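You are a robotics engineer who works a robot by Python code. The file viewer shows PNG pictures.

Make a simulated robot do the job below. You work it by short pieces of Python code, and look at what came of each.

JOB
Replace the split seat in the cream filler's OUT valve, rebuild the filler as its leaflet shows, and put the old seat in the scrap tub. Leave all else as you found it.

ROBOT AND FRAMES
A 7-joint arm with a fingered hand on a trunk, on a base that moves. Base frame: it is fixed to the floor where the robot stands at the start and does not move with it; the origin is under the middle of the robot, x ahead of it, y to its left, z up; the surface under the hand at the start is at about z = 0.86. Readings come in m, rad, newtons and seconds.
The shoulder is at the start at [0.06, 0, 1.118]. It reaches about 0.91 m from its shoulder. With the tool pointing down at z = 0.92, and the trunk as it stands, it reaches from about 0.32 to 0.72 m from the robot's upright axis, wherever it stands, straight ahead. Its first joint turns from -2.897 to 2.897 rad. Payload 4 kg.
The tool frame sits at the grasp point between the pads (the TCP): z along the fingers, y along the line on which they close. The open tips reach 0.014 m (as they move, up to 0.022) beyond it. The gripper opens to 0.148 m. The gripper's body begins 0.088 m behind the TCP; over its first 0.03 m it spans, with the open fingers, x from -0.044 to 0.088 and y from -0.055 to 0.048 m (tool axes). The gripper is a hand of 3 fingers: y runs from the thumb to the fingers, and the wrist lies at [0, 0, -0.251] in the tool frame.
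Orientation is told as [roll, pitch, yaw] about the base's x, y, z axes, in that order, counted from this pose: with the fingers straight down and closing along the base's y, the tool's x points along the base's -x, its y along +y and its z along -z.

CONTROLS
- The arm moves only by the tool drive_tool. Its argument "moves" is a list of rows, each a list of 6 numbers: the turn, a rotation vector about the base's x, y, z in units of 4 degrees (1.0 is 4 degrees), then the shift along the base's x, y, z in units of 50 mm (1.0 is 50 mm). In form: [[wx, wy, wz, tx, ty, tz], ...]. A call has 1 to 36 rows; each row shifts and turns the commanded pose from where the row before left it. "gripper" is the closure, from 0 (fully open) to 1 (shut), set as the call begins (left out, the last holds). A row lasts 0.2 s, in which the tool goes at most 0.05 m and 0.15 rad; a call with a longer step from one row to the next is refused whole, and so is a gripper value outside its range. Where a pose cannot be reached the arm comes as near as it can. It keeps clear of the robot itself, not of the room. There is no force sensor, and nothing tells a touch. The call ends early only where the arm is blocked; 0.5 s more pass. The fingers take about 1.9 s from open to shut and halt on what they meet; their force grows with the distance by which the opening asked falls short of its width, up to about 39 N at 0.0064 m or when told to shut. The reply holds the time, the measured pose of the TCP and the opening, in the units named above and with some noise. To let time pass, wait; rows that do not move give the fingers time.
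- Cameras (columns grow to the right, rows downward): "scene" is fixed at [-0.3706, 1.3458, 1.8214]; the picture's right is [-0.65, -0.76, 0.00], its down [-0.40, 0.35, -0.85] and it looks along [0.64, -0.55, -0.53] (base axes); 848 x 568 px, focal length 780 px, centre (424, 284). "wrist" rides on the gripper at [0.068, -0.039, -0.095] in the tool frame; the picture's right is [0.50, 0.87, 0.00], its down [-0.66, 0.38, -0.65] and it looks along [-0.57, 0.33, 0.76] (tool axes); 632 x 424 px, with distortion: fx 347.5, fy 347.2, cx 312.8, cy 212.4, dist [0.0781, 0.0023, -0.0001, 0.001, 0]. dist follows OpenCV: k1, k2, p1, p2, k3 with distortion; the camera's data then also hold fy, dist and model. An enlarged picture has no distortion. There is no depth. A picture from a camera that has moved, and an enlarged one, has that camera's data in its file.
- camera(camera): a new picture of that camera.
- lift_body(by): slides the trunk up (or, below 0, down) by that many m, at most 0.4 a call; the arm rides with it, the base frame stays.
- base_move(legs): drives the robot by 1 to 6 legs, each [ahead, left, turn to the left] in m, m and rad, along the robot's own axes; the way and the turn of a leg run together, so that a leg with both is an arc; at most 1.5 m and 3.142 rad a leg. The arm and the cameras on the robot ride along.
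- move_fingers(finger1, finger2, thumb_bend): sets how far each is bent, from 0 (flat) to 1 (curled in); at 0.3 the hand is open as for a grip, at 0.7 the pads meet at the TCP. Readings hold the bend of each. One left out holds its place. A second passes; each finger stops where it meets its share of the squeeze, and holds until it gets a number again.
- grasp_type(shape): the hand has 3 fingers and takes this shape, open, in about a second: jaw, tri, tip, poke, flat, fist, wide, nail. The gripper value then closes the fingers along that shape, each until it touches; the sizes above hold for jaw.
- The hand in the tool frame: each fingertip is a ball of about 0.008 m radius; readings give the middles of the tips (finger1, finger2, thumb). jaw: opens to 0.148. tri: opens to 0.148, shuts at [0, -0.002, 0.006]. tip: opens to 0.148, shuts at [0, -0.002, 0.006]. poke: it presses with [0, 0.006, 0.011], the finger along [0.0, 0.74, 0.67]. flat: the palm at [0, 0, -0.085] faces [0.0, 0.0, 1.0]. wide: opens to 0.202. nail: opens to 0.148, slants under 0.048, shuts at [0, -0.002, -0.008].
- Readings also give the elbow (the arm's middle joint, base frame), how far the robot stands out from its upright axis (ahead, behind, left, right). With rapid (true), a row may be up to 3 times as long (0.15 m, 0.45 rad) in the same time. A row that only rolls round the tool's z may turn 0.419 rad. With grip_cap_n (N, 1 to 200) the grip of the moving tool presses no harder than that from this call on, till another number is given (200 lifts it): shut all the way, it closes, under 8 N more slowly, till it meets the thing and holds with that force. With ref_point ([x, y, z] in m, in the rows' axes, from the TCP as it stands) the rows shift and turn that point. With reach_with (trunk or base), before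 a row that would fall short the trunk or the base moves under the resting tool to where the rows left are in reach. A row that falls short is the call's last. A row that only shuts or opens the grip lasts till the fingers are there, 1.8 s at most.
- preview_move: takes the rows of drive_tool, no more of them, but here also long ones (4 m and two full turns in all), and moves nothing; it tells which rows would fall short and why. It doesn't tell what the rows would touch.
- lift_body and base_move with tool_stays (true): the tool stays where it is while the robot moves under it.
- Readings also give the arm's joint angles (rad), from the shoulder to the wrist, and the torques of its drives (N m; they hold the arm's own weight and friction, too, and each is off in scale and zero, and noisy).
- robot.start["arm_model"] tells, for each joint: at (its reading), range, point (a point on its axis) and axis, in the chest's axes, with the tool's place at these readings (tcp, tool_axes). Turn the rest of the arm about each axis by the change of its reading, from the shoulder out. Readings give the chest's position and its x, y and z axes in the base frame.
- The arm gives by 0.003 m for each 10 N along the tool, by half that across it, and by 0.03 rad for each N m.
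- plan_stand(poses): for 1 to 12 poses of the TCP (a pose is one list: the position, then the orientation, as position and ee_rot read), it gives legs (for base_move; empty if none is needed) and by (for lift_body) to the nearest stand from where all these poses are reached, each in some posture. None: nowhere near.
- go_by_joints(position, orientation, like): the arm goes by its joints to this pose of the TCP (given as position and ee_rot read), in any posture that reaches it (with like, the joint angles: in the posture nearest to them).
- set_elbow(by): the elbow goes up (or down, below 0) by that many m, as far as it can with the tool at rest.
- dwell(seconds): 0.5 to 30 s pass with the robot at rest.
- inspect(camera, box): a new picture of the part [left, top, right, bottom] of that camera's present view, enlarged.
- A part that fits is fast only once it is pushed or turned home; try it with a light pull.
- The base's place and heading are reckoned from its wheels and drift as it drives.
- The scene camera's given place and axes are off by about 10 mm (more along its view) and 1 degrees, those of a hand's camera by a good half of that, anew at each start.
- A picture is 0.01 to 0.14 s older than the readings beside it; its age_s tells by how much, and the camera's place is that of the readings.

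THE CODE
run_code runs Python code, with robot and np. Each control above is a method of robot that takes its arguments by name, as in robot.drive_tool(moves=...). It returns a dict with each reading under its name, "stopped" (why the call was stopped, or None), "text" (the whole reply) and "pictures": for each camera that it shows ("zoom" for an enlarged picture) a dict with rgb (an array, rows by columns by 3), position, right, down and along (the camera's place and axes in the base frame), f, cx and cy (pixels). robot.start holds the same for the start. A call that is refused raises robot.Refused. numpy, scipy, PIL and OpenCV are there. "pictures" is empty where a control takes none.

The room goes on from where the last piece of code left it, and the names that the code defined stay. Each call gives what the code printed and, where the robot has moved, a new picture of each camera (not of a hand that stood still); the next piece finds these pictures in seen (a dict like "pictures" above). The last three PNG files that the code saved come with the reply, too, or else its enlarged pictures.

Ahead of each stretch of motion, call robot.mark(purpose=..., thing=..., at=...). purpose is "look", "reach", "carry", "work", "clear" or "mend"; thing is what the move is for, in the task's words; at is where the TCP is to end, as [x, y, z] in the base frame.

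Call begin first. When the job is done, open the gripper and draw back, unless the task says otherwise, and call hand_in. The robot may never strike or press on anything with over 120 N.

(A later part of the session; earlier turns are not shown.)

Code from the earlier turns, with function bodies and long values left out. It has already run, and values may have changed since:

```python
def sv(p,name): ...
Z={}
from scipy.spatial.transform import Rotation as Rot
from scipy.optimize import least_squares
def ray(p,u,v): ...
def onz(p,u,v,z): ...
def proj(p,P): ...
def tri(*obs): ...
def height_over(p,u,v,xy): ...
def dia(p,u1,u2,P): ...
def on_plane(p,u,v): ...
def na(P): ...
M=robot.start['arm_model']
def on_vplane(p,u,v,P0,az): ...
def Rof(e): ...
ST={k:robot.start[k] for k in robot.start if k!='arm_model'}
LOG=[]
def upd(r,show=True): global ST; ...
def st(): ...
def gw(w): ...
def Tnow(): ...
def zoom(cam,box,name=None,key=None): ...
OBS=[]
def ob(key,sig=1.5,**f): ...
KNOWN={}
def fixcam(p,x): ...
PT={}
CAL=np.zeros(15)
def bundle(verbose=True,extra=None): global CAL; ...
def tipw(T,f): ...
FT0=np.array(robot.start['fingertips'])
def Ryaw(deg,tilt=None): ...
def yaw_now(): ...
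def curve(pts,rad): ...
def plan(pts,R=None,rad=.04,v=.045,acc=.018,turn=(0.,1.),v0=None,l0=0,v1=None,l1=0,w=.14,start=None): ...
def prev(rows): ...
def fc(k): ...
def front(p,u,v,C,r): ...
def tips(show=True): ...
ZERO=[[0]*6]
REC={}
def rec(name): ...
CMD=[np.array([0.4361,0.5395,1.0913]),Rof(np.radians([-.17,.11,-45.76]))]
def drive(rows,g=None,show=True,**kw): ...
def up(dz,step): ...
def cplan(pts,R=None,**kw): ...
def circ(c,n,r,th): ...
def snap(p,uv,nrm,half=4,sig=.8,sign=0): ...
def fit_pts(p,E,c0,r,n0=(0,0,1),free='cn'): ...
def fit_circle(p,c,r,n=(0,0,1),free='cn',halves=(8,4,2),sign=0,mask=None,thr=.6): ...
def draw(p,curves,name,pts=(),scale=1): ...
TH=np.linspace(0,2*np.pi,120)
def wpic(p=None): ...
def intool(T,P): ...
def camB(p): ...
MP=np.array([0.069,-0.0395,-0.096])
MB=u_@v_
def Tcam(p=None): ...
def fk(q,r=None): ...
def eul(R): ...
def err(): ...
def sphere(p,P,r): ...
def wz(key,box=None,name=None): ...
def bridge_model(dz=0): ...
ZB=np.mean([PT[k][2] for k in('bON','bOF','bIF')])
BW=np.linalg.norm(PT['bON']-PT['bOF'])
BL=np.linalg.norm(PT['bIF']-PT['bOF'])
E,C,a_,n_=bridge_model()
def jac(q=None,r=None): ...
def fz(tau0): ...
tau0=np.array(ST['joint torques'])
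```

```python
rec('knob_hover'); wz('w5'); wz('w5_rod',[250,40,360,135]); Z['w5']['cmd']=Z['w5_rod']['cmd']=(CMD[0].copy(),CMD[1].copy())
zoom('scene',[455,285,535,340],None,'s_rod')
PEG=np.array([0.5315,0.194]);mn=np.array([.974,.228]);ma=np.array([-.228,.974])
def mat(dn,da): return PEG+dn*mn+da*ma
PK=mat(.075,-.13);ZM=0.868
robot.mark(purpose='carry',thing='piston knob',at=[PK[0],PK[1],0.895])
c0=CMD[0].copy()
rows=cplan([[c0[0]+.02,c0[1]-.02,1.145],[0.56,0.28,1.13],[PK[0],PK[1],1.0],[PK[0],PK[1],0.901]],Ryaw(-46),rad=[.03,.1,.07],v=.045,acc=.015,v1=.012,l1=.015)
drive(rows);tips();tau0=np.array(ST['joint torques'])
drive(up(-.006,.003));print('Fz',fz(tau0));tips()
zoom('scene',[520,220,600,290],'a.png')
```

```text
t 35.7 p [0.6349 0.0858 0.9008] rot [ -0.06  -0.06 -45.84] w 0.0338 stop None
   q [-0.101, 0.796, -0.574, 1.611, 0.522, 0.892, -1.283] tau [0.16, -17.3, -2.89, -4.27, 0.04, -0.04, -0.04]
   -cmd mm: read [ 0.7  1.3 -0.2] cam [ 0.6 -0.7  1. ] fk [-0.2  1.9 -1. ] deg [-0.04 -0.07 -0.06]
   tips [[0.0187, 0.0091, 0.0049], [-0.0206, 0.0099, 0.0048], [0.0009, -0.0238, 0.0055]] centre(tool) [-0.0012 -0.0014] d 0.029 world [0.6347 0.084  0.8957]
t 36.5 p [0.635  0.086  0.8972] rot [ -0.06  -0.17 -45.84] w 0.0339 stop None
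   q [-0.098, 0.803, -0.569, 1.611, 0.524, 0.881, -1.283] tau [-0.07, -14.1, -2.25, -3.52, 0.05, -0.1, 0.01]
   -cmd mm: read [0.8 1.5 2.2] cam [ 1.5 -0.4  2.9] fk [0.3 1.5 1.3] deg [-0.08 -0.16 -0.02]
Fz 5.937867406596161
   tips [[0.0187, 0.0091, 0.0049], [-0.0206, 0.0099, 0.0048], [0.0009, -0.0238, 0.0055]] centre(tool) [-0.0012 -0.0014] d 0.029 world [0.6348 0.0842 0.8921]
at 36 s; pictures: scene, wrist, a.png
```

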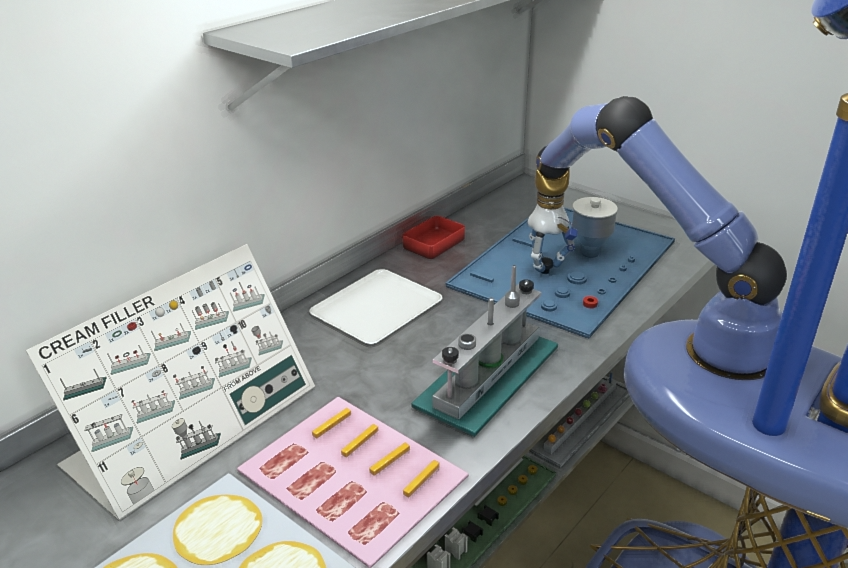

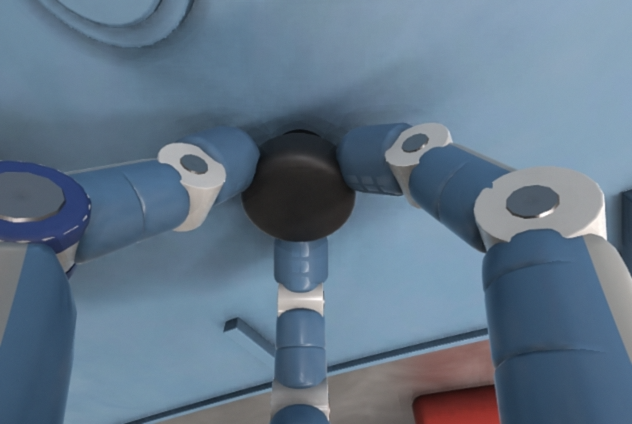

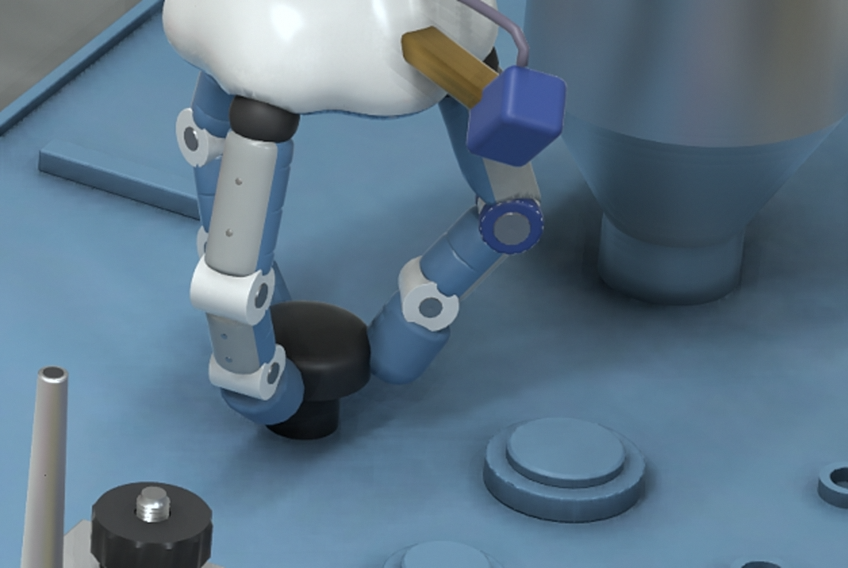

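```python
rec('knob_park')
for k in REC:
    d=np.array([-.0009,-.0018,-.0003]) if k.startswith('hopper') else np.array([0,.0022,0])
    REC[k]['cmd']=(REC[k]['cmd'][0]+d,REC[k]['cmd'][1])
CMD[0]=CMD[0]+[0,.0022,0]
def plan2(pts,yaw,**kw):
    "like cplan, with an unwrapped yaw target (degrees) and a vertical tool"
    global YAW
    return plan(pts,None,start=(CMD[0].copy(),CMD[1].copy()),**kw)
YAW=-46.
def plan(pts,R=None,rad=.04,v=.045,acc=.018,turn=(0.,1.),v0=None,l0=0,v1=None,l1=0,w=.14,start=None,dyaw=0):
    p0,Ra=start if start is not None else Tnow()
    C,s=curve([p0]+list(pts),rad); L=s[-1]
    rv=np.zeros(3) if R is None else Rot.from_matrix(R@Ra.T).as_rotvec()
    rv=rv+np.array([0,0,np.radians(dyaw)]); ang=np.linalg.norm(rv)
    g=np.linspace(0,L,2001); vm=np.full_like(g,v)
    if v0: vm[g<=l0]=v0
    if v1: vm[g>=L-l1]=v1
    m=(g>=turn[0]*L)&(g<=turn[1]*L)
    if ang>1e-6: vm[m]=np.minimum(vm[m],w*(turn[1]-turn[0])*L/ang)
    ds=L/2000; vm[0]=min(vm[0],acc*.5); vm[-1]=min(vm[-1],acc*.5)
    for i in range(1,2001): vm[i]=min(vm[i],np.sqrt(vm[i-1]**2+2*acc*ds))
    for i in range(1999,-1,-1): vm[i]=min(vm[i],np.sqrt(vm[i+1]**2+2*acc*ds))
    t=np.r_[0,np.cumsum(ds/(.5*(vm[1:]+vm[:-1])))]; n=max(1,int(np.ceil(t[-1]-1e-6)))
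    sk=np.interp(np.linspace(0,t[-1],n+1),t,g)
    P=np.stack([np.interp(sk,s,C[:,j]) for j in range(3)],1)
    fr=np.clip((sk/L-turn[0])/(turn[1]-turn[0]),0,1)
    return np.hstack([np.outer(np.diff(fr),rv)/np.radians(4),np.diff(P,axis=0)/.05])
del plan2
SI=PT['studI']+[0,.001,0]
rows1=np.vstack([ZERO*2,cplan([[CMD[0][0],CMD[0][1],0.94]],v=.03)])
robot.mark(purpose='clear',thing='piston knob',at=[PK[0],PK[1],0.94])
drive(rows1,g=gw(.056))
robot.mark(purpose='reach',thing='IN thumb nut',at=[SI[0],SI[1],1.012])
rows=cplan([[PK[0],PK[1]+.02,1.06],[0.56,0.32,1.125],[SI[0],SI[1],1.125],[SI[0],SI[1],1.05]],dyaw=-160,rad=[.07,.1,.05],turn=(0.04,.92),w=.145)
prev(rows)
```

```text
t 38.8 p [0.6335 0.0876 0.9399] rot [ -0.06  -0.17 -45.84] w 0.056 stop None
   q [-0.119, 0.728, -0.599, 1.597, 0.473, 0.962, -1.246] tau [0.22, -15.5, -2.7, -5.07, 0.01, 0.13, 0.0]
   -cmd mm: read [-0.7  0.9 -0.1] cam [ 0.9 -1.   0.5] fk [-0.7  0.  -1.3] deg [-0.11 -0.1   0.  ]
23 every row is in reach
fingertips at the last pose, as now bent (base frame): [[0.445, 0.56, 1.044], [0.389, 0.588, 1.044], [0.44, 0.623, 1.044]]
at 39 s; pictures: scene, wrist
```

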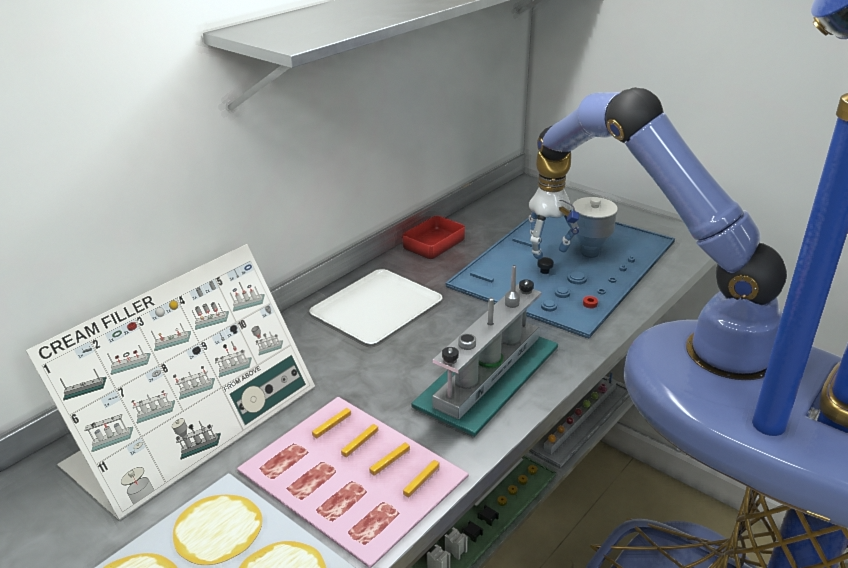

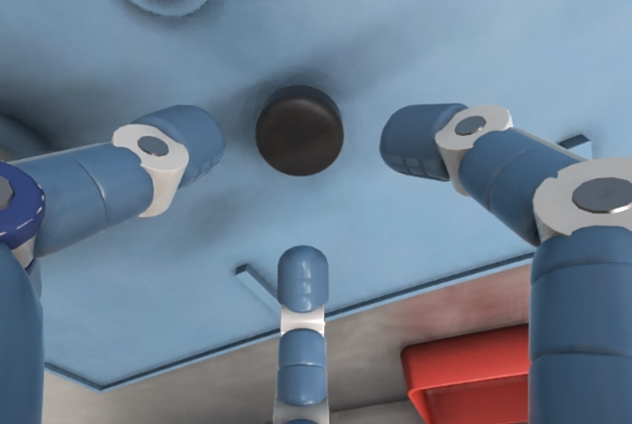

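```python
wz('w6')
drive(rows,g=gw(.042)); YAW=-206.
wz('w7'); wz('w7_nut',[230,40,390,180],'a.png'); zoom('scene',[420,320,500,390],'b.png','s_nutI')
print(ST['text'])
```

```text
t 43.7 p [0.4221 0.5898 1.0478] rot [ -0.11  -0.06 154.07] w 0.0423 stop None
   q [-1.499, 0.89, -1.234, 1.389, 0.834, 1.429, 2.464] tau [-0.24, -16.09, -5.53, -3.95, -0.06, -0.11, -0.03]
   -cmd mm: read [-2.6  0.4 -2.2] cam [-4.5  0.6 -1.5] fk [-2.   0.7 -2.9] deg [ 0.02 -0.03 -0.1 ]
time_s: 43.7
position: [0.4221, 0.5898, 1.0478]
ee_rot: [-0.002, -0.001, 2.689]
gripper_width: 0.0423
shape: jaw
bend: [0.59, 0.59, 0.58]
fingertips: [[0.025, 0.0143, 0.005], [-0.0249, 0.0158, 0.0054], [-0.0003, -0.0286, 0.0062]]
joint angles: [-1.499, 0.89, -1.234, 1.389, 0.834, 1.429, 2.464]
joint torques: [-0.24, -16.09, -5.53, -3.95, -0.06, -0.11, -0.03]
elbow: [0.1418, 0.427, 1.3196]
joints allow a turn about the tool's z of: [0.698, -6.109]
trunk travel left (down, up): [-0.553, 0.037]
robot x, y, heading: [0.0673, 0.1445, 0.155]
stands out: [0.526, 0.346, 0.446, 0.301]
chest position: [0.0705, 0.1467, 1.1157]
chest axes: [[0.9876, 0.1568, 0.0], [-0.1568, 0.9876, -0.0002], [0.0, 0.0002, 1.0]]
at 44 s; pictures: scene, wrist, a.png, b.png
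```

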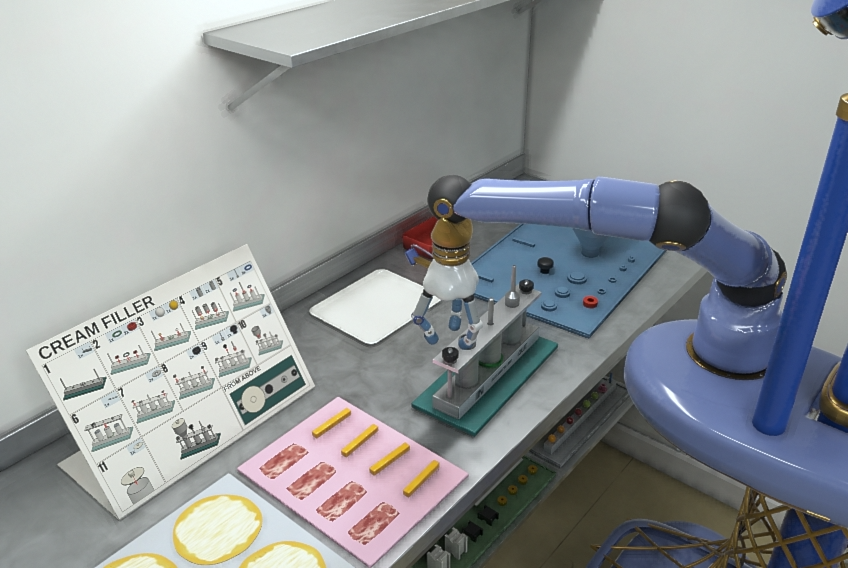

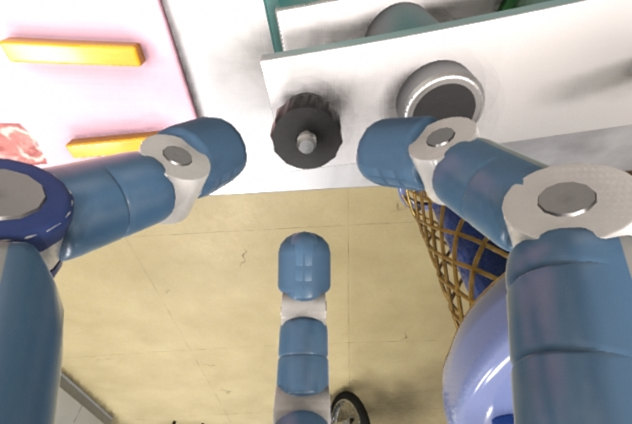

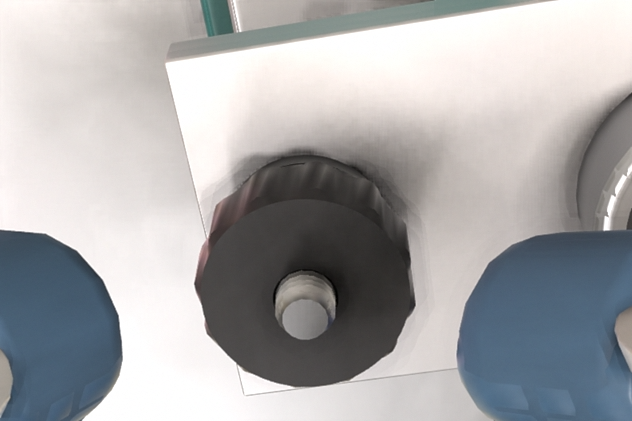

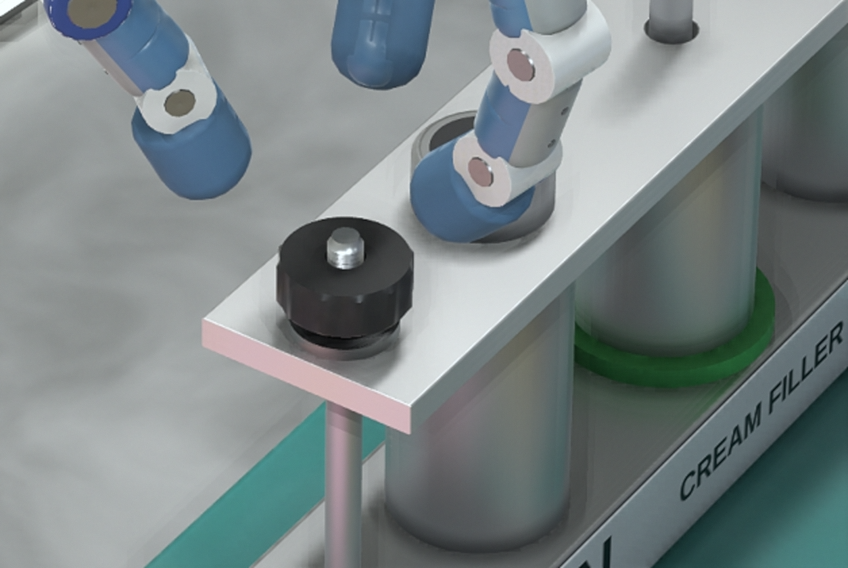

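```python
sv(Z['w5_rod'],'a.png'); sv(Z['s_rod'],'b.png'); sv(Z['w6'],'c.png')
```

```text
at 44 s; pictures: a.png, b.png, c.png
```

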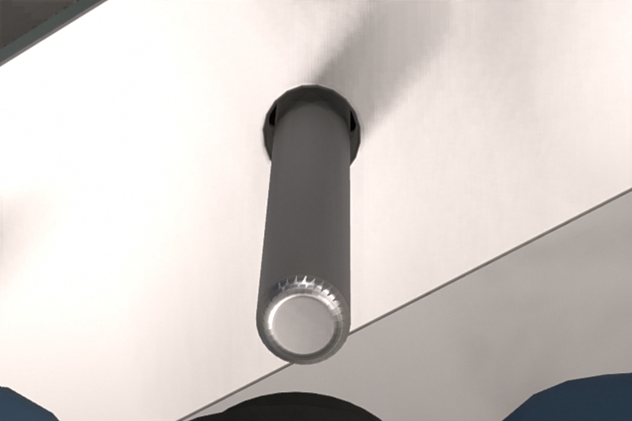

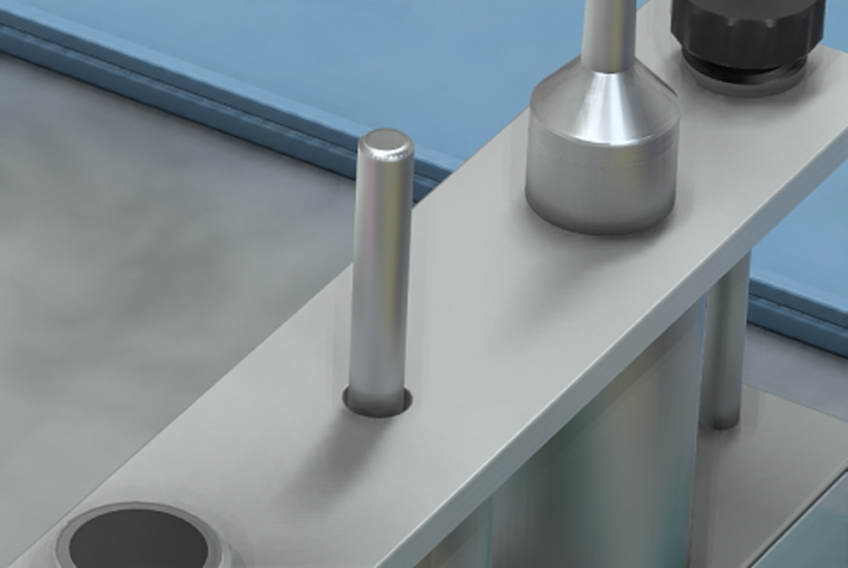

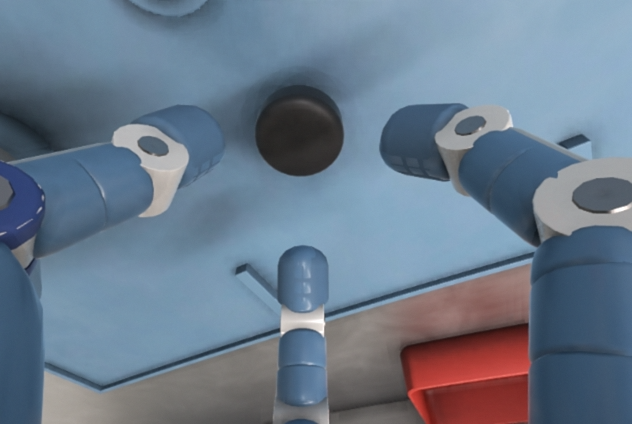

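```python
ob('w7_nut',studI=(305,319),bIF=(166,63),bIN=(245,394),sig=1.5)
ob('w5_rod',rod=(303,324),hole=(312,134),sig=1.5); ob('s_rod',rod=(386,141),hole=(377,399)); ob('w4_knob',hole=(301,89),sig=1.5)
ob('s_nutI',studI=(346,238),bIF=(203,319),bIN=(411,407),hole=(671,30))
ob('w5',bON=(89.5,141.5),baseON=(136.5,92),sig=.8)
OBS[:]=[(('baseON',)+o[1:] if (o[1]=='w4' and o[0]=='bON') else o) for o in OBS]
# hand features: fingertips are given in the tool frame of their stop
TOOLPT={}
def pid(p): return tuple(np.round(p['T'][0],4))
TOOLPT['k1']=(pid(Z['w4']),[0.0319,0.0184,0.006]);TOOLPT['k2']=(pid(Z['w4']),[-0.0319,0.0184,0.006]);TOOLPT['k3']=(pid(Z['w4']),[0,-0.0369,0.006])
for n,k,f in (('f1a','w0_filler',FT0[0]),('f2a','w0_filler',FT0[1]),('f1b','w1_out',FT0[0]),('f2b','w1_out',FT0[1]),('f1c','w2_out',[.061,.0353,.006]),('f3c','w2_out',[0,-.0707,.006])): TOOLPT[n]=(pid(Z[k]),list(f))
KNOWN.clear()
HE=np.zeros(6);SC=CAL[:6].copy();PC={}
def pose0(p):
    Tc=Tcam(p);return (0.65*p['T'][0]+0.35*(Tc[0]+[0,.0016,.0003]),Tc[1])
def camfrom(p,T,he):
    q=dict(p);B=T[1]@MB;pos=T[0]+T[1]@MP+B@he[:3];B=B@Rot.from_rotvec(he[3:]).as_matrix()
    q['position']=pos;q['right'],q['down'],q['along']=B[:,0],B[:,1],B[:,2];return q
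def scam(p,sc): return fixcam(dict(p,pre=False),np.r_[sc,np.zeros(9)])
def corr(T,d): return (T[0]+d[:3],Rot.from_rotvec(d[3:]).as_matrix()@T[1])
def fc(k):
    p=Z[k]
    return scam(p,SC) if p['cam']=='scene' else camfrom(p,corr(pose0(p),PC.get(pid(p),np.zeros(6))),HE)
def bundle(verbose=True,show=None):
    global HE,SC
    from scipy.sparse import lil_matrix
    vid=lambda k:'scene' if Z[k]['cam']=='scene' else pid(Z[k])
    names=sorted({o[0] for o in OBS if o[0] not in TOOLPT and len({vid(b[1]) for b in OBS if b[0]==o[0]})>1})
    use=[o for o in OBS if o[0] in names or o[0] in TOOLPT];keys=sorted({o[1] for o in use})
    P0={pid(Z[k]):pose0(Z[k]) for k in keys if Z[k]['cam']=='wrist'};ids=list(P0)
    pre={pid(Z[k]) for k in keys if Z[k].get('pre')}
    x0=np.concatenate([HE,SC]+[PC.get(i,np.zeros(6)) for i in ids]+[PT[n] if n in PT else tri(*[(fc(o[1]),o[2],o[3]) for o in OBS if o[0]==n])[0] for n in names]);o0=12+6*len(ids)
    byk={k:[o for o in use if o[1]==k] for k in keys};use=[o for k in keys for o in byk[k]]
    def res(x,full=False):
        T={i:corr(P0[i],x[12+6*j:18+6*j]) for j,i in enumerate(ids)}
        P={n:x[o0+3*i:o0+3+3*i] for i,n in enumerate(names)}
        for n,(i,f) in TOOLPT.items(): P[n]=tipw(T[i],f)
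        r=[]
        for k in keys:
            C=scam(Z[k],x[6:12]) if Z[k]['cam']=='scene' else camfrom(Z[k],T[pid(Z[k])],x[:6])
            X=np.array([P[o[0]] for o in byk[k]]);uv=np.array([o[2:5] for o in byk[k]],float)
            r.append((proj(C,X)-uv[:,:2])/uv[:,2:3])
        r=np.vstack(r)
        if full: return P,r
        pr=[x[:3]/[.005,.005,.008],x[3:6]/.01,x[6:9]/[.01,.01,.02],x[9:12]/.017]
        for j,i in enumerate(ids): pr.append(x[12+6*j:18+6*j]/([.004,.004,.001,.002,.002,.005] if i in pre else [.0009]*3+[.002]*3))
        for f in CONS: pr.append(np.atleast_1d(f(P)))
        return np.concatenate([r.ravel()]+pr)
    s=least_squares(res,x0,x_scale=.01,loss='soft_l1',f_scale=2)
    HE,SC=s.x[:6],s.x[6:12];P,r=res(s.x,True);PT.update(P)
    for j,i in enumerate(ids): PC[i]=s.x[12+6*j:18+6*j]
    sd=np.sqrt(np.diag(np.linalg.inv(s.jac.T@s.jac)))
    if verbose:
        print('HE',HE,'+-',sd[:6],'SC',SC)
        for i,n in enumerate(names):
            if show is None or n in show: print(n,P[n],'+-',sd[o0+3*i:o0+3+3*i])
        if show is None:
            for i in ids: print(np.array(i),(PC[i]*1000).round(1))
        print('rms',np.sqrt((r**2).mean()),[(o[0],o[1],e.round(1)) for o,e in zip(use,r) if abs(e).max()>2.5])
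CONS=[lambda P:(np.array([P[k][2] for k in('bOF','bIN','bIF','hole')])-P['bON'][2])/3e-4, lambda P:(P['studI'][2]-P['studO'][2])/3e-4,
      lambda P:((P['studI']+P['studO'])/2-P['hole'])[:2]/5e-4]
bundle()
def That(k): return corr(pose0(Z[k]),PC.get(pid(Z[k]),np.zeros(6)))
T=That('w7_nut');print('hand',T[0],eul(T[1]),'stud-hand',PT['studI']-T[0],'in tool',intool(T,PT['studI']),'cmd',CMD[0])
p=fc('s_nutI');S=PT['studI']
print('nut top',height_over(p,345,256,S[:2])[2],'body bottom',front(p,344,338,S,.0142),'neck bottom',front(p,344,350,S,.012),'washer bottom',front(p,344,360,S,.012),'d',dia(p,276,414,S),dia(p,288,401,S))
p=fc('s_nohop');print('spig top',height_over(p,287,337,PT['lidk'][:2]))
```

```text
HE [ 0.0026  0.0009  0.0109  0.0004  0.007  -0.0042] +- [0.0004 0.0005 0.0007 0.0028 0.0025 0.0028] SC [ 0.0058 -0.009   0.0213  0.004   0.0037  0.0182]
bIF [0.4466 0.6092 0.9917] +- [0.0006 0.0006 0.0011]
bIN [0.3954 0.5972 0.9917] +- [0.0007 0.0006 0.0011]
bOF [0.5144 0.3198 0.9916] +- [0.0009 0.0009 0.0011]
bON [0.463  0.3076 0.9917] +- [0.0008 0.0009 0.0011]
bar1f [0.742  0.2249 0.8796] +- [0.0018 0.0017 0.0023]
bar1n [0.6852 0.2101 0.8805] +- [0.0017 0.0016 0.0022]
bar2f [0.7888 0.0306 0.8792] +- [0.0022 0.0021 0.0025]
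bar2n [0.7318 0.0165 0.8786] +- [0.0021 0.002  0.0024]
baseIN [0.3935 0.5972 0.9092] +- [0.0011 0.0012 0.0017]
baseON [0.4623 0.3083 0.909 ] +- [0.001  0.001  0.0014]
hole [0.455  0.4585 0.9917] +- [0.0006 0.0005 0.0011]
lidk [0.4353 0.5365 1.1376] +- [0.0008 0.0006 0.0011]
noz [0.4726 0.3813 1.0765] +- [0.0007 0.0007 0.0009]
pegL [0.5627 0.0588 0.8827] +- [0.0017 0.0015 0.0017]
pegM [0.5457 0.1314 0.8824] +- [0.0014 0.0013 0.0016]
pegR [0.5308 0.1945 0.8827] +- [0.0013 0.0012 0.0015]
pin1 [ 0.518  -0.0542  0.8819] +- [0.0021 0.0018 0.0022]
pin2 [ 0.5296 -0.1025  0.8818] +- [0.0023 0.0019 0.0023]
ring1 [0.4906 0.0622 0.8767] +- [0.0017 0.0014 0.0016]
ring2 [0.5044 0.004  0.8768] +- [0.0018 0.0015 0.0017]
rod [0.4556 0.4583 1.0464] +- [0.0006 0.0006 0.0011]
seat [0.4767 0.1205 0.8838] +- [0.0015 0.0013 0.0015]
studI [0.4242 0.5892 1.016 ] +- [0.0006 0.0005 0.001 ]
studO [0.4854 0.328  1.016 ] +- [0.0008 0.0008 0.001 ]
[ 0.3573 -0.0056  1.3159] [-0.8  0.9  0.1  0.3  0.7 -0.5]
[0.4256 0.1976 1.3169] [-0.3  0.3 -0.2 -0.3  0.8  1.6]
[0.4371 0.5334 1.1656] [-0.  -0.6  0.3 -0.6  0.4 -0.3]
[0.4358 0.5379 1.0902] [ 0.2  0.2 -0.  -2.  -1.2 -0.5]
[0.4557 0.4565 1.1045] [-0.3 -0.   0.  -0.1 -0.7  0.1]
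[0.4548 0.4596 1.1148] [-0.4  0.2 -0.4  0.7  0.2 -0.1]
[0.4221 0.5898 1.0478] [ 0.9 -0.   0.1 -0.1 -0.1  0.4]
rms 0.5296964439110503 []
hand [0.4224 0.5904 1.0482] [ -0.0276   0.0237 153.9274] stud-hand [ 0.0018 -0.0012 -0.0322] in tool [0.0021 0.0003 0.0322] cmd [0.4247 0.5894 1.05  ]
nut top 1.0109236842832279 body bottom 1.0001039692530254 neck bottom 0.9952258621549729 washer bottom 0.9925686220278807 d 0.029098258289134118 0.02382683468603011
spig top [0.4359 0.5371 1.0072]
at 44 s; pictures: none, as the robot has not moved
```

```python
def wnow(p=None,T=None):
    "present wrist picture, calibrated, placed at the pose T (default: best reading)"
    p=dict(p or robot.camera(camera='wrist')['pictures']['wrist']);p['cam']='wrist';p.setdefault('T',Tnow())
    return camfrom(p,T or pose0(p),HE)
def toolcam(p=None):
    "the picture's camera in the tool frame"
    p=dict(p or robot.camera(camera='wrist')['pictures']['wrist']);return camfrom(p,(np.zeros(3),np.eye(3)),HE)
robot.mark(purpose='reach',thing='IN thumb nut',at=[0.4242,0.5892,1.0135])
drive(cplan([CMD[0]+[.0018,-.0012,-.012],CMD[0]+[.0018,-.0012,-.0347]],v=.02,rad=.01))
p=wz('w8_nut',[230,110,390,250],'a.png')
```

```text
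t 44.7 p [0.425  0.5895 1.0135] rot [ -0.11   0.   154.18] w 0.0423 stop None
   q [-1.494, 0.922, -1.197, 1.442, 0.862, 1.358, 2.438] tau [-0.29, -16.24, -5.5, -3.6, -0.07, -0.1, -0.01]
   -cmd mm: read [-1.5  1.3 -1.8] cam [-4.3 -0.9 -0.1] fk [-2.5  1.  -2.3] deg [ 0.02 -0.17 -0.03]
at 45 s; pictures: scene, wrist, a.png
```

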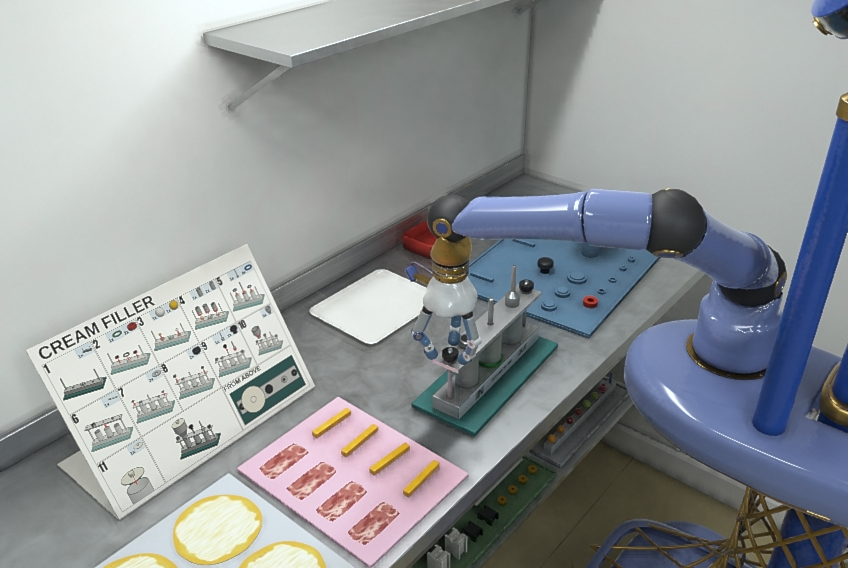

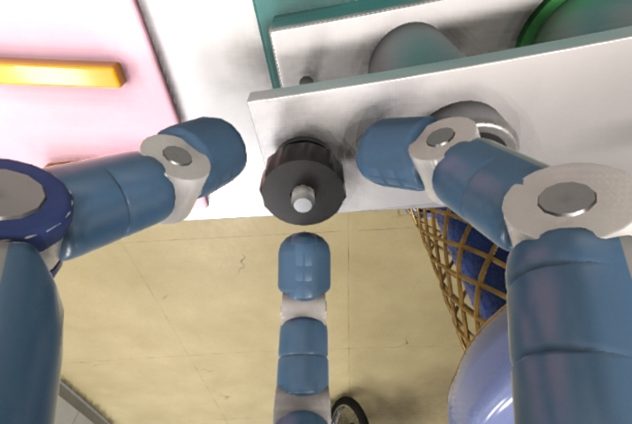

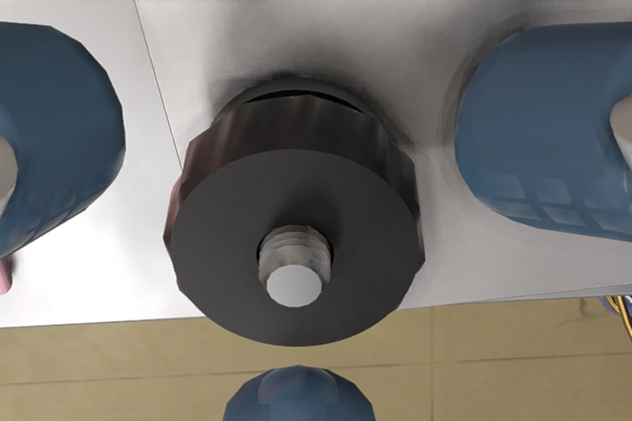

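```python
q=toolcam(Z['w8_nut']);print('stud in tool',onz(q,294,286,-.0025))
c,n,r,e=fit_circle(q,np.array([0,0,.0026]),.0138,free='r',halves=(8,4,2));print(c,r,e)
def roll(deg,step=23.5,ease=True):
    n=int(np.ceil(abs(deg)/step-1e-9));return [[0,0,deg/n/4,0,0,0]]*n
drive(ZERO,g=1,grip_cap_n=200);tips();rec('nutI_on')
robot.mark(purpose='work',thing='IN thumb nut',at=[0.4242,0.5892,1.0135])
drive(roll(40,8));YAW+=40;tips()
p=wz('w9_nut',[230,110,390,250],'a.png');zoom('scene',[420,320,500,390],'b.png')
```

```text
stud in tool [ 0.0007  0.0003 -0.0025]
[0.0009 0.0001 0.0026] 0.013641829814629598 1.911352528764093e-05
t 46.0 p [0.4255 0.589  1.0138] rot [ -0.11   0.   154.18] w 0.0265 stop None
   q [-1.494, 0.922, -1.197, 1.442, 0.86, 1.358, 2.438] tau [-0.17, -15.75, -5.3, -4.1, 0.15, -0.35, -0.01]
   -cmd mm: read [-1.   0.8 -1.5] cam [-3.8 -1.4  0.2] fk [-2.3  0.4 -2.3] deg [ 0.   -0.22 -0.07]
   tips [[0.0158, 0.0092, 0.0063], [-0.0192, 0.0104, 0.0062], [0.0007, -0.0199, 0.0052]] centre(tool) [-0.002 -0.   ] d 0.0242 world [0.4237 0.5899 1.0079]
t 47.5 p [0.4259 0.59   1.0167] rot [   0.     -0.06 -166.1 ] w 0.0259 stop None
   q [-1.445, 0.85, -1.077, 1.435, 0.757, 1.306, 1.801] tau [1.85, -13.29, -4.29, -2.33, -0.61, -0.4, -0.02]
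   -cmd mm: read [-0.6  1.8  1.4] cam [-2.3 -0.6  2.1] fk [-0.2  1.3  2. ] deg [ 0.1   0.08 -0.18]
   tips [[0.0124, 0.007, 0.0029], [-0.018, 0.007, 0.0042], [-0.0001, -0.0129, 0.0015]] centre(tool) [-0.0028  0.0027] d 0.0156 world [0.4238 0.5867 1.0138]
at 48 s; pictures: scene, wrist, a.png, b.png
```

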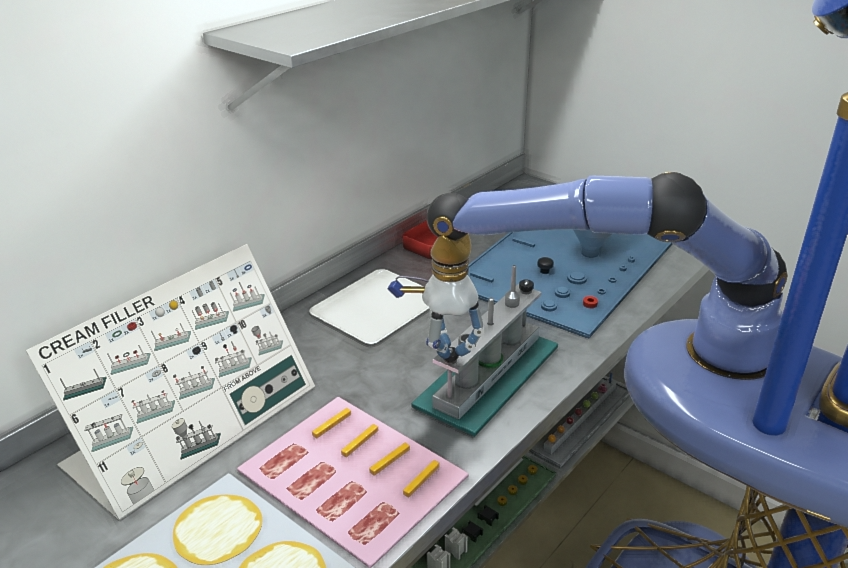

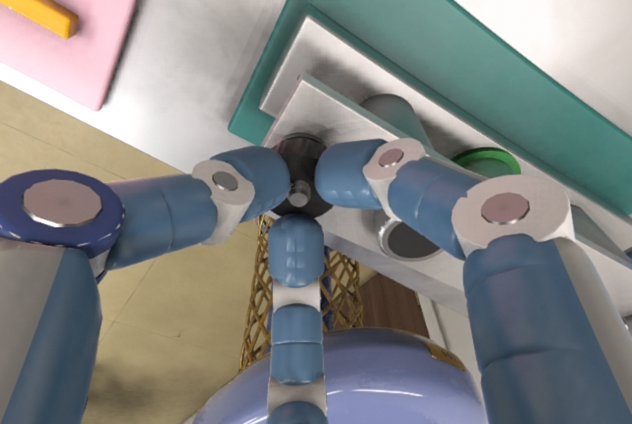

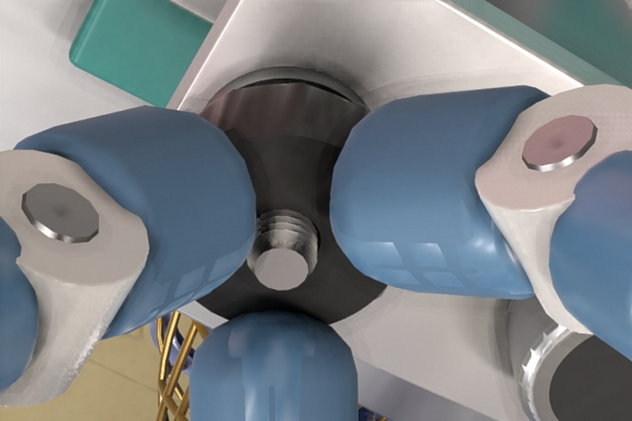

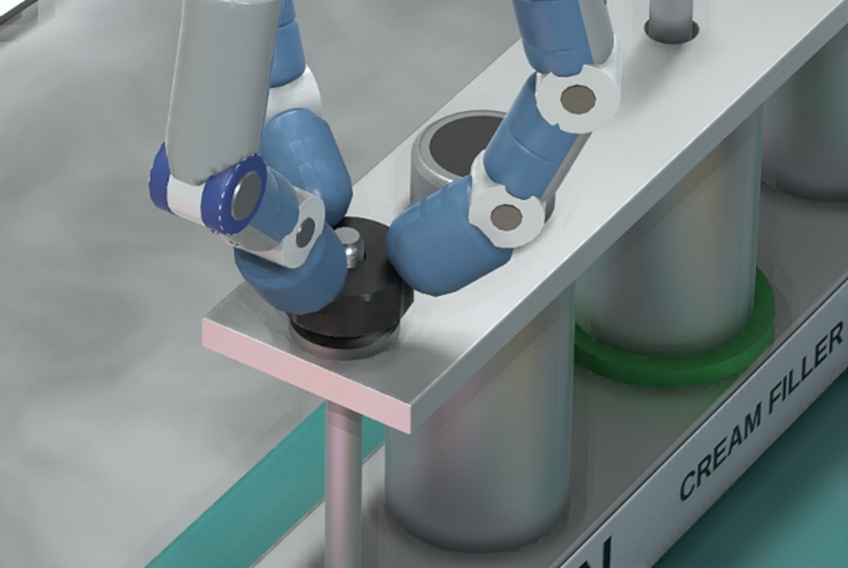

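```python
robot.mark(purpose='mend',thing='IN thumb nut',at=[0.4242,0.5892,1.009])
drive(ZERO*2+up(-.005,.003),g=gw(.040));tips()
p=wz('w10_nut',[230,110,390,250],'a.png');zoom('scene',[420,320,500,390],'b.png')
q=toolcam(p);c,n,r,e=fit_circle(q,np.array([0,0,-.002]),.01364,free='c',halves=(12,6,2));print(c,r,e)
```

```text
t 49.4 p [0.4252 0.5882 1.0085] rot [   0.11    0.   -165.99] w 0.0395 stop None
   q [-1.447, 0.855, -1.07, 1.449, 0.763, 1.288, 1.794] tau [-0.4, -16.07, -4.81, -3.95, -0.04, -0.06, 0.01]
   -cmd mm: read [-1.3 -0.  -1.8] cam [-3.  -2.3 -0.2] fk [-0.7  1.3 -0.2] deg [ 0.02  0.   -0.14]
   tips [[0.0247, 0.0147, 0.0067], [-0.0254, 0.0139, 0.0064], [0.0001, -0.027, 0.0061]] centre(tool) [-0.0001  0.0012] d 0.0405 world [0.4254 0.5869 1.0021]
[-0.    -0.002 -0.002] 0.01364 2.4802203350562935e-05
at 49 s; pictures: scene, wrist, a.png, b.png
```

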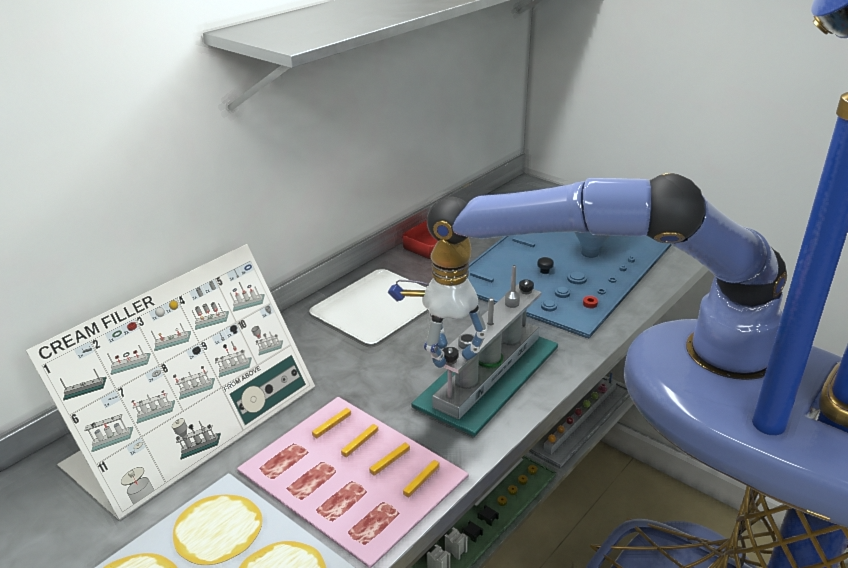

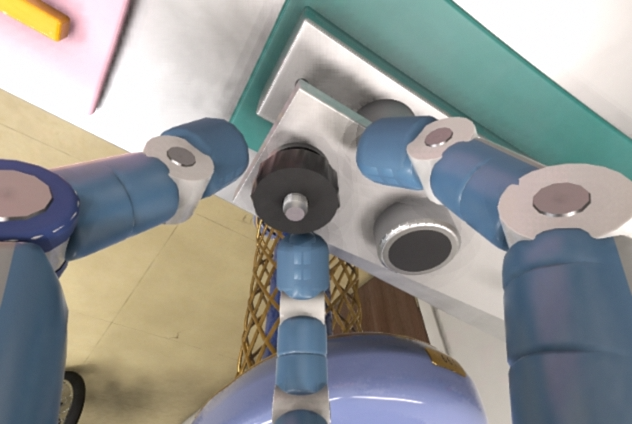

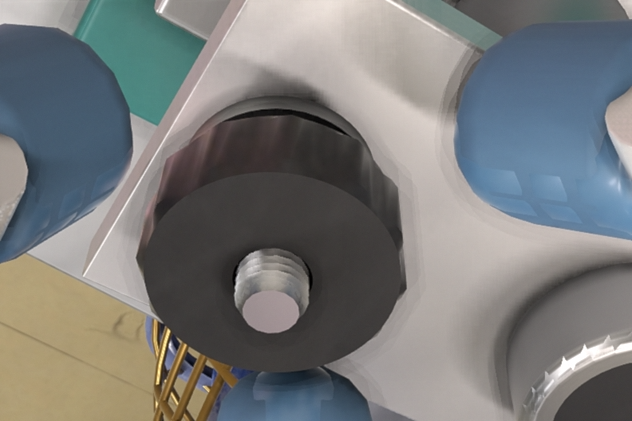

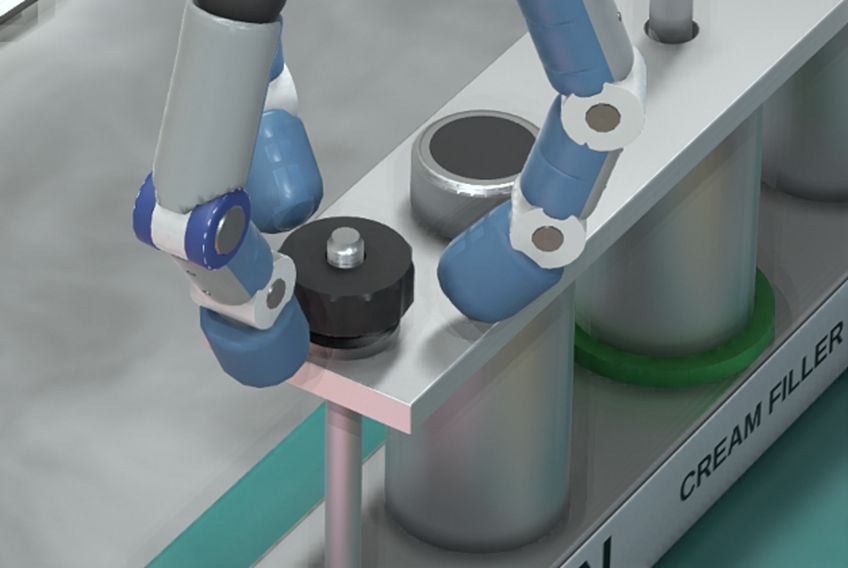

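```python
def shift(d): return [[0,0,0,*(np.array(d,float)/.05)]]
def nutpose(guess=(0,0,-.002),box=(230,110,390,250),name=None,R=.01364):
    p=zoom('wrist',box,name);q=toolcam(p);c,n,r,e=fit_circle(q,np.array(guess,float),R,free='c',halves=(14,6,2));return c,e,q
drive(shift([-.0005,.0019,0]),g=1,grip_cap_n=25);
drive(ZERO*2,show=False);tips()
robot.mark(purpose='work',thing='IN thumb nut',at=[0.4242,0.5892,1.009])
drive(roll(120,15));YAW+=120;tips()
p=wz('w11_nut',[230,110,390,250],'a.png');zoom('scene',[420,320,500,390],'b.png')
```

```text
t 50.1 p [0.4245 0.5911 1.0091] rot [   0.11   -0.06 -165.99] w 0.0246 stop None
   q [-1.445, 0.859, -1.068, 1.442, 0.763, 1.292, 1.798] tau [-0.16, -15.08, -4.76, -4.72, 0.04, -0.28, 0.05]
   -cmd mm: read [-1.5  1.  -1.2] cam [-2.6 -1.3 -1.9] fk [-0.6  0.6 -0.5] deg [-0.    0.02 -0.12]
   tips [[0.0153, 0.0089, 0.0056], [-0.0177, 0.0105, 0.0063], [0.0002, -0.0191, 0.0054]] centre(tool) [-0.0017 -0.    ] d 0.0223 world [0.4237 0.5889 1.0032]
t 53.2 p [0.4242 0.5891 1.0084] rot [ -0.34  -0.17 -45.55] w 0.0238 stop None
   q [-1.239, 0.689, -0.654, 1.438, 0.433, 1.166, -0.096] tau [1.66, -17.47, -4.25, -8.18, -0.19, -1.81, -0.05]
   -cmd mm: read [-1.8 -1.  -1.9] cam [-1.7 -2.  -0.2] fk [-2.8  1.   0.1] deg [-0.27  0.17  0.26]
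   tips [[0.0157, 0.0081, 0.0064], [-0.0177, 0.0093, 0.0066], [0.0002, -0.0191, 0.0054]] centre(tool) [-0.0013 -0.0002] d 0.0219 world [0.425  0.588  1.0023]
at 53 s; pictures: scene, wrist, a.png, b.png
```

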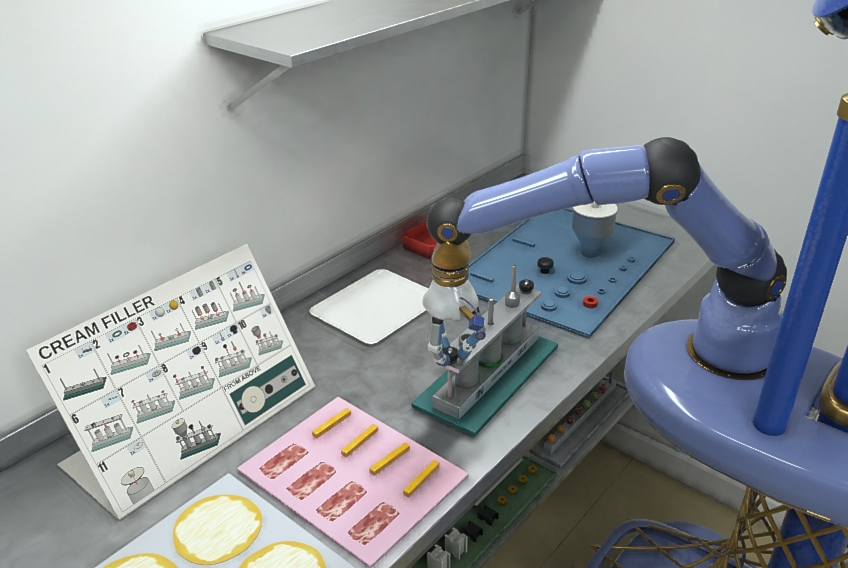

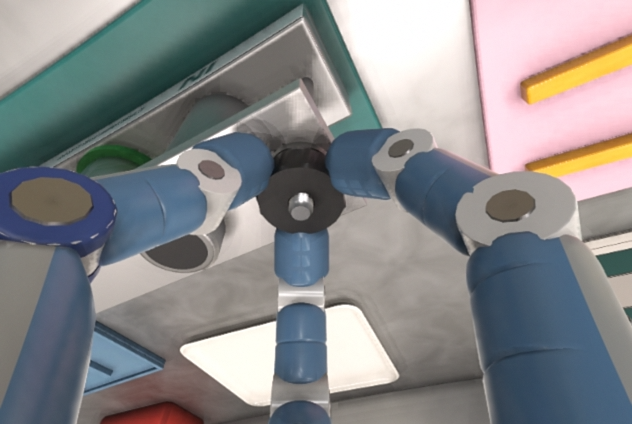

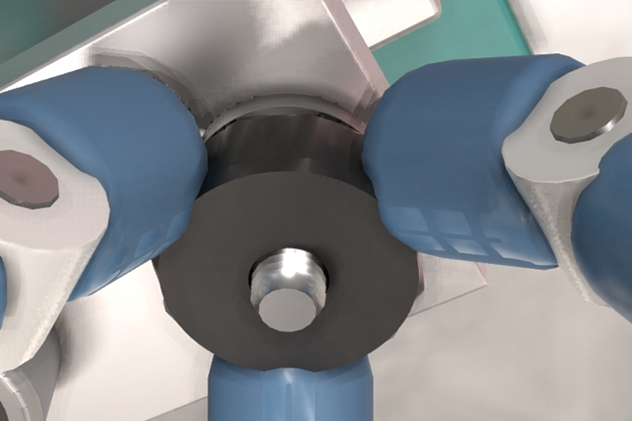

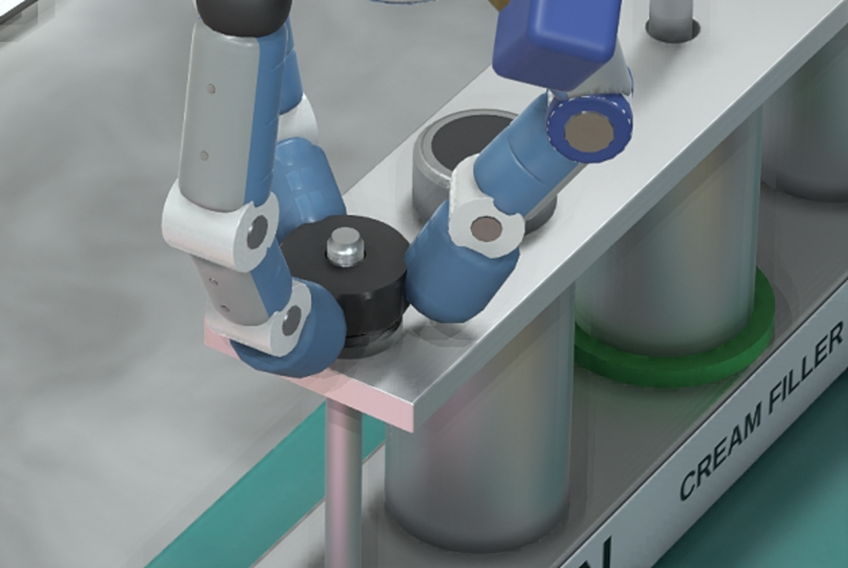

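```python
def chain(r):
    q=r['joint angles'];C=np.array(r['chest axes']).T;o=np.array(r['chest position']);Q=np.eye(3);t=np.zeros(3);A=[];Pp=[]
    for i in range(7):
        a=Q@np.array(M['axis'][i]);a/=np.linalg.norm(a);pt=Q@np.array(M['point'][i])+t;A.append(C@a);Pp.append(o+C@pt)
        Rr=Rot.from_rotvec(a*(q[i]-M['at'][i])).as_matrix();t=pt+Rr@(t-pt);Q=Rr@Q
    return np.array(A),np.array(Pp),o+C@(Q@np.array(M['tcp'])+t),C@Q@np.array(M['tool_axes']).T
def gfeat(r):
    A,Pp,P,R=chain(r);jz=lambda i,X:np.cross(A[i],X-Pp[i])[2]
    return [[1],[1,jz(1,Pp[3]),jz(1,Pp[5])],[1,jz(2,Pp[5])],[1,jz(3,Pp[5])],[1],[1],[1]]
free_t=[2.0,4.5,5.9,20.6,24.4,25.4,29.4,30.3,31.4,32.3,35.7,38.8,43.7,44.7,49.4]
def fitgrav():
    global GC
    F=[r for r in LOG if r['time_s'] in free_t];GC=[]
    for i in range(7):
        X=np.array([gfeat(r)[i] for r in F]);y=np.array([r['joint torques'][i] for r in F]);c=np.linalg.lstsq(X,y,rcond=None)[0];GC.append(c);print(i,c,(y-X@c).std().round(2))
fitgrav()
def force(r=None):
    "force on the tool at the TCP (N, base axes) and torque about its axis"
    r=r or ST;A,Pp,P,R=chain(r);d=np.array(r['joint torques'])-[np.dot(f,c) for f,c in zip(gfeat(r),GC)]
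    J=np.array([np.cross(A[i],P-Pp[i]) for i in range(6)]);w=1/np.array([.3,.5,.3,.35,.08,.1])
    return -np.linalg.lstsq(J*w[:,None],d[:6]*w,rcond=None)[0],d[6]
for r in LOG[-8:]: print(r['time_s'],force(r))
c,e,q=nutpose();print(c,e)
def err():
    T=Tnow();Tc=Tcam();f,tz=force()
    print('   -cmd mm: read',((T[0]-CMD[0])*1000).round(1),'cam',((Tc[0]-CMD[0])*1000).round(1),'deg',np.degrees(Rot.from_matrix(Tc[1]@CMD[1].T).as_rotvec()).round(2),'F',f.round(1),'t7',round(tz,2))
```

```text
0 [-0.1293] 0.26
1 [-0.9267 31.0243 16.4885] 0.35
2 [ 0.0096 21.113 ] 0.09
3 [ 0.9361 21.7076] 0.28
4 [-0.024] 0.04
5 [0.0033] 0.07
6 [-0.0107] 0.03
43.7 (array([-0.3297, -0.1207, -0.2445]), np.float64(-0.019333333333333334))
44.7 (array([-0.262 , -0.0541,  0.2626]), np.float64(0.0006666666666666661))
46.0 (array([-0.9582, -1.2911,  1.1228]), np.float64(0.0006666666666666661))
47.5 (array([-2.6579,  1.4572,  6.9384]), np.float64(-0.009333333333333334))
49.4 (array([-0.0624, -0.0982,  0.5141]), np.float64(0.020666666666666667))
50.1 (array([-0.8703, -0.9317,  1.4082]), np.float64(0.06066666666666667))
51.2 (array([-2.3592,  0.3982, -4.1999]), np.float64(-0.04933333333333333))
53.2 (array([-6.1392, -4.0933, -1.7548]), np.float64(-0.03933333333333334))
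[ 0.0015 -0.0009 -0.003 ] 3.560477381380628e-05
at 53 s; pictures: 158_zoom.png
```

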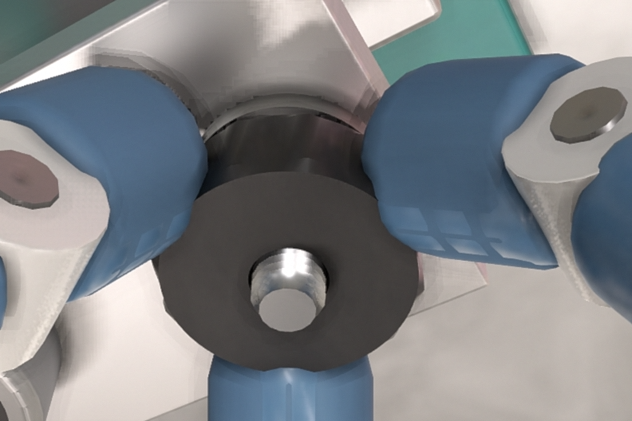

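```python
drive(shift([-.0015,-.0007,.0005])+roll(84,21));YAW+=84;tips();print(nutpose()[0])
drive(roll(80,20));YAW+=80;tips();print(nutpose(name='a.png')[0]);zoom('scene',[420,320,500,390],'b.png');print([l for l in ST['text'].split('\n') if 'allow' in l])
```

```text
t 54.7 p [0.4245 0.5878 1.009 ] rot [-0.11  0.06 38.39] w 0.0237 stop None
   q [-1.045, 0.623, -0.344, 1.445, 0.218, 1.114, -1.417] tau [-0.71, -17.83, -1.47, -8.09, 0.3, -1.03, -0.04]
   -cmd mm: read [-0.  -1.6 -1.8] cam [-0.5  2.  -2.1] deg [-0.16  0.03  0.28] F [-1.8 -4.1 -2.5] t7 -0.03
   tips [[0.0169, 0.0076, 0.0064], [-0.0169, 0.0103, 0.005], [0.0002, -0.0191, 0.0054]] centre(tool) [-0.0007  0.    ] d 0.0223 world [0.425  0.5883 1.0034]
[ 0.0024 -0.0001 -0.003 ]
t 56.0 p [0.4243 0.5888 1.0105] rot [  0.06   0.17 118.2 ] w 0.0231 stop None
   q [-0.838, 0.6, -0.031, 1.442, 0.017, 1.103, -2.672] tau [-0.18, -18.09, -0.24, -6.76, 0.09, -0.46, -0.01]
   -cmd mm: read [-0.2 -0.6 -0.3] cam [-0.9  0.6 -1. ] deg [-0.2  -0.03  0.05] F [-0.8 -1.6 -2.3] t7 0.0
   tips [[0.0156, 0.0105, 0.0058], [-0.0168, 0.0099, 0.0052], [-0.0002, -0.0178, 0.0061]] centre(tool) [-0.0004  0.0009] d 0.0214 world [0.4233 0.5887 1.0048]
[ 0.0018  0.0006 -0.003 ]
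["joints allow a turn about the tool's z of: [6.283, -0.873]"]
at 56 s; pictures: scene, wrist, a.png, b.png
```

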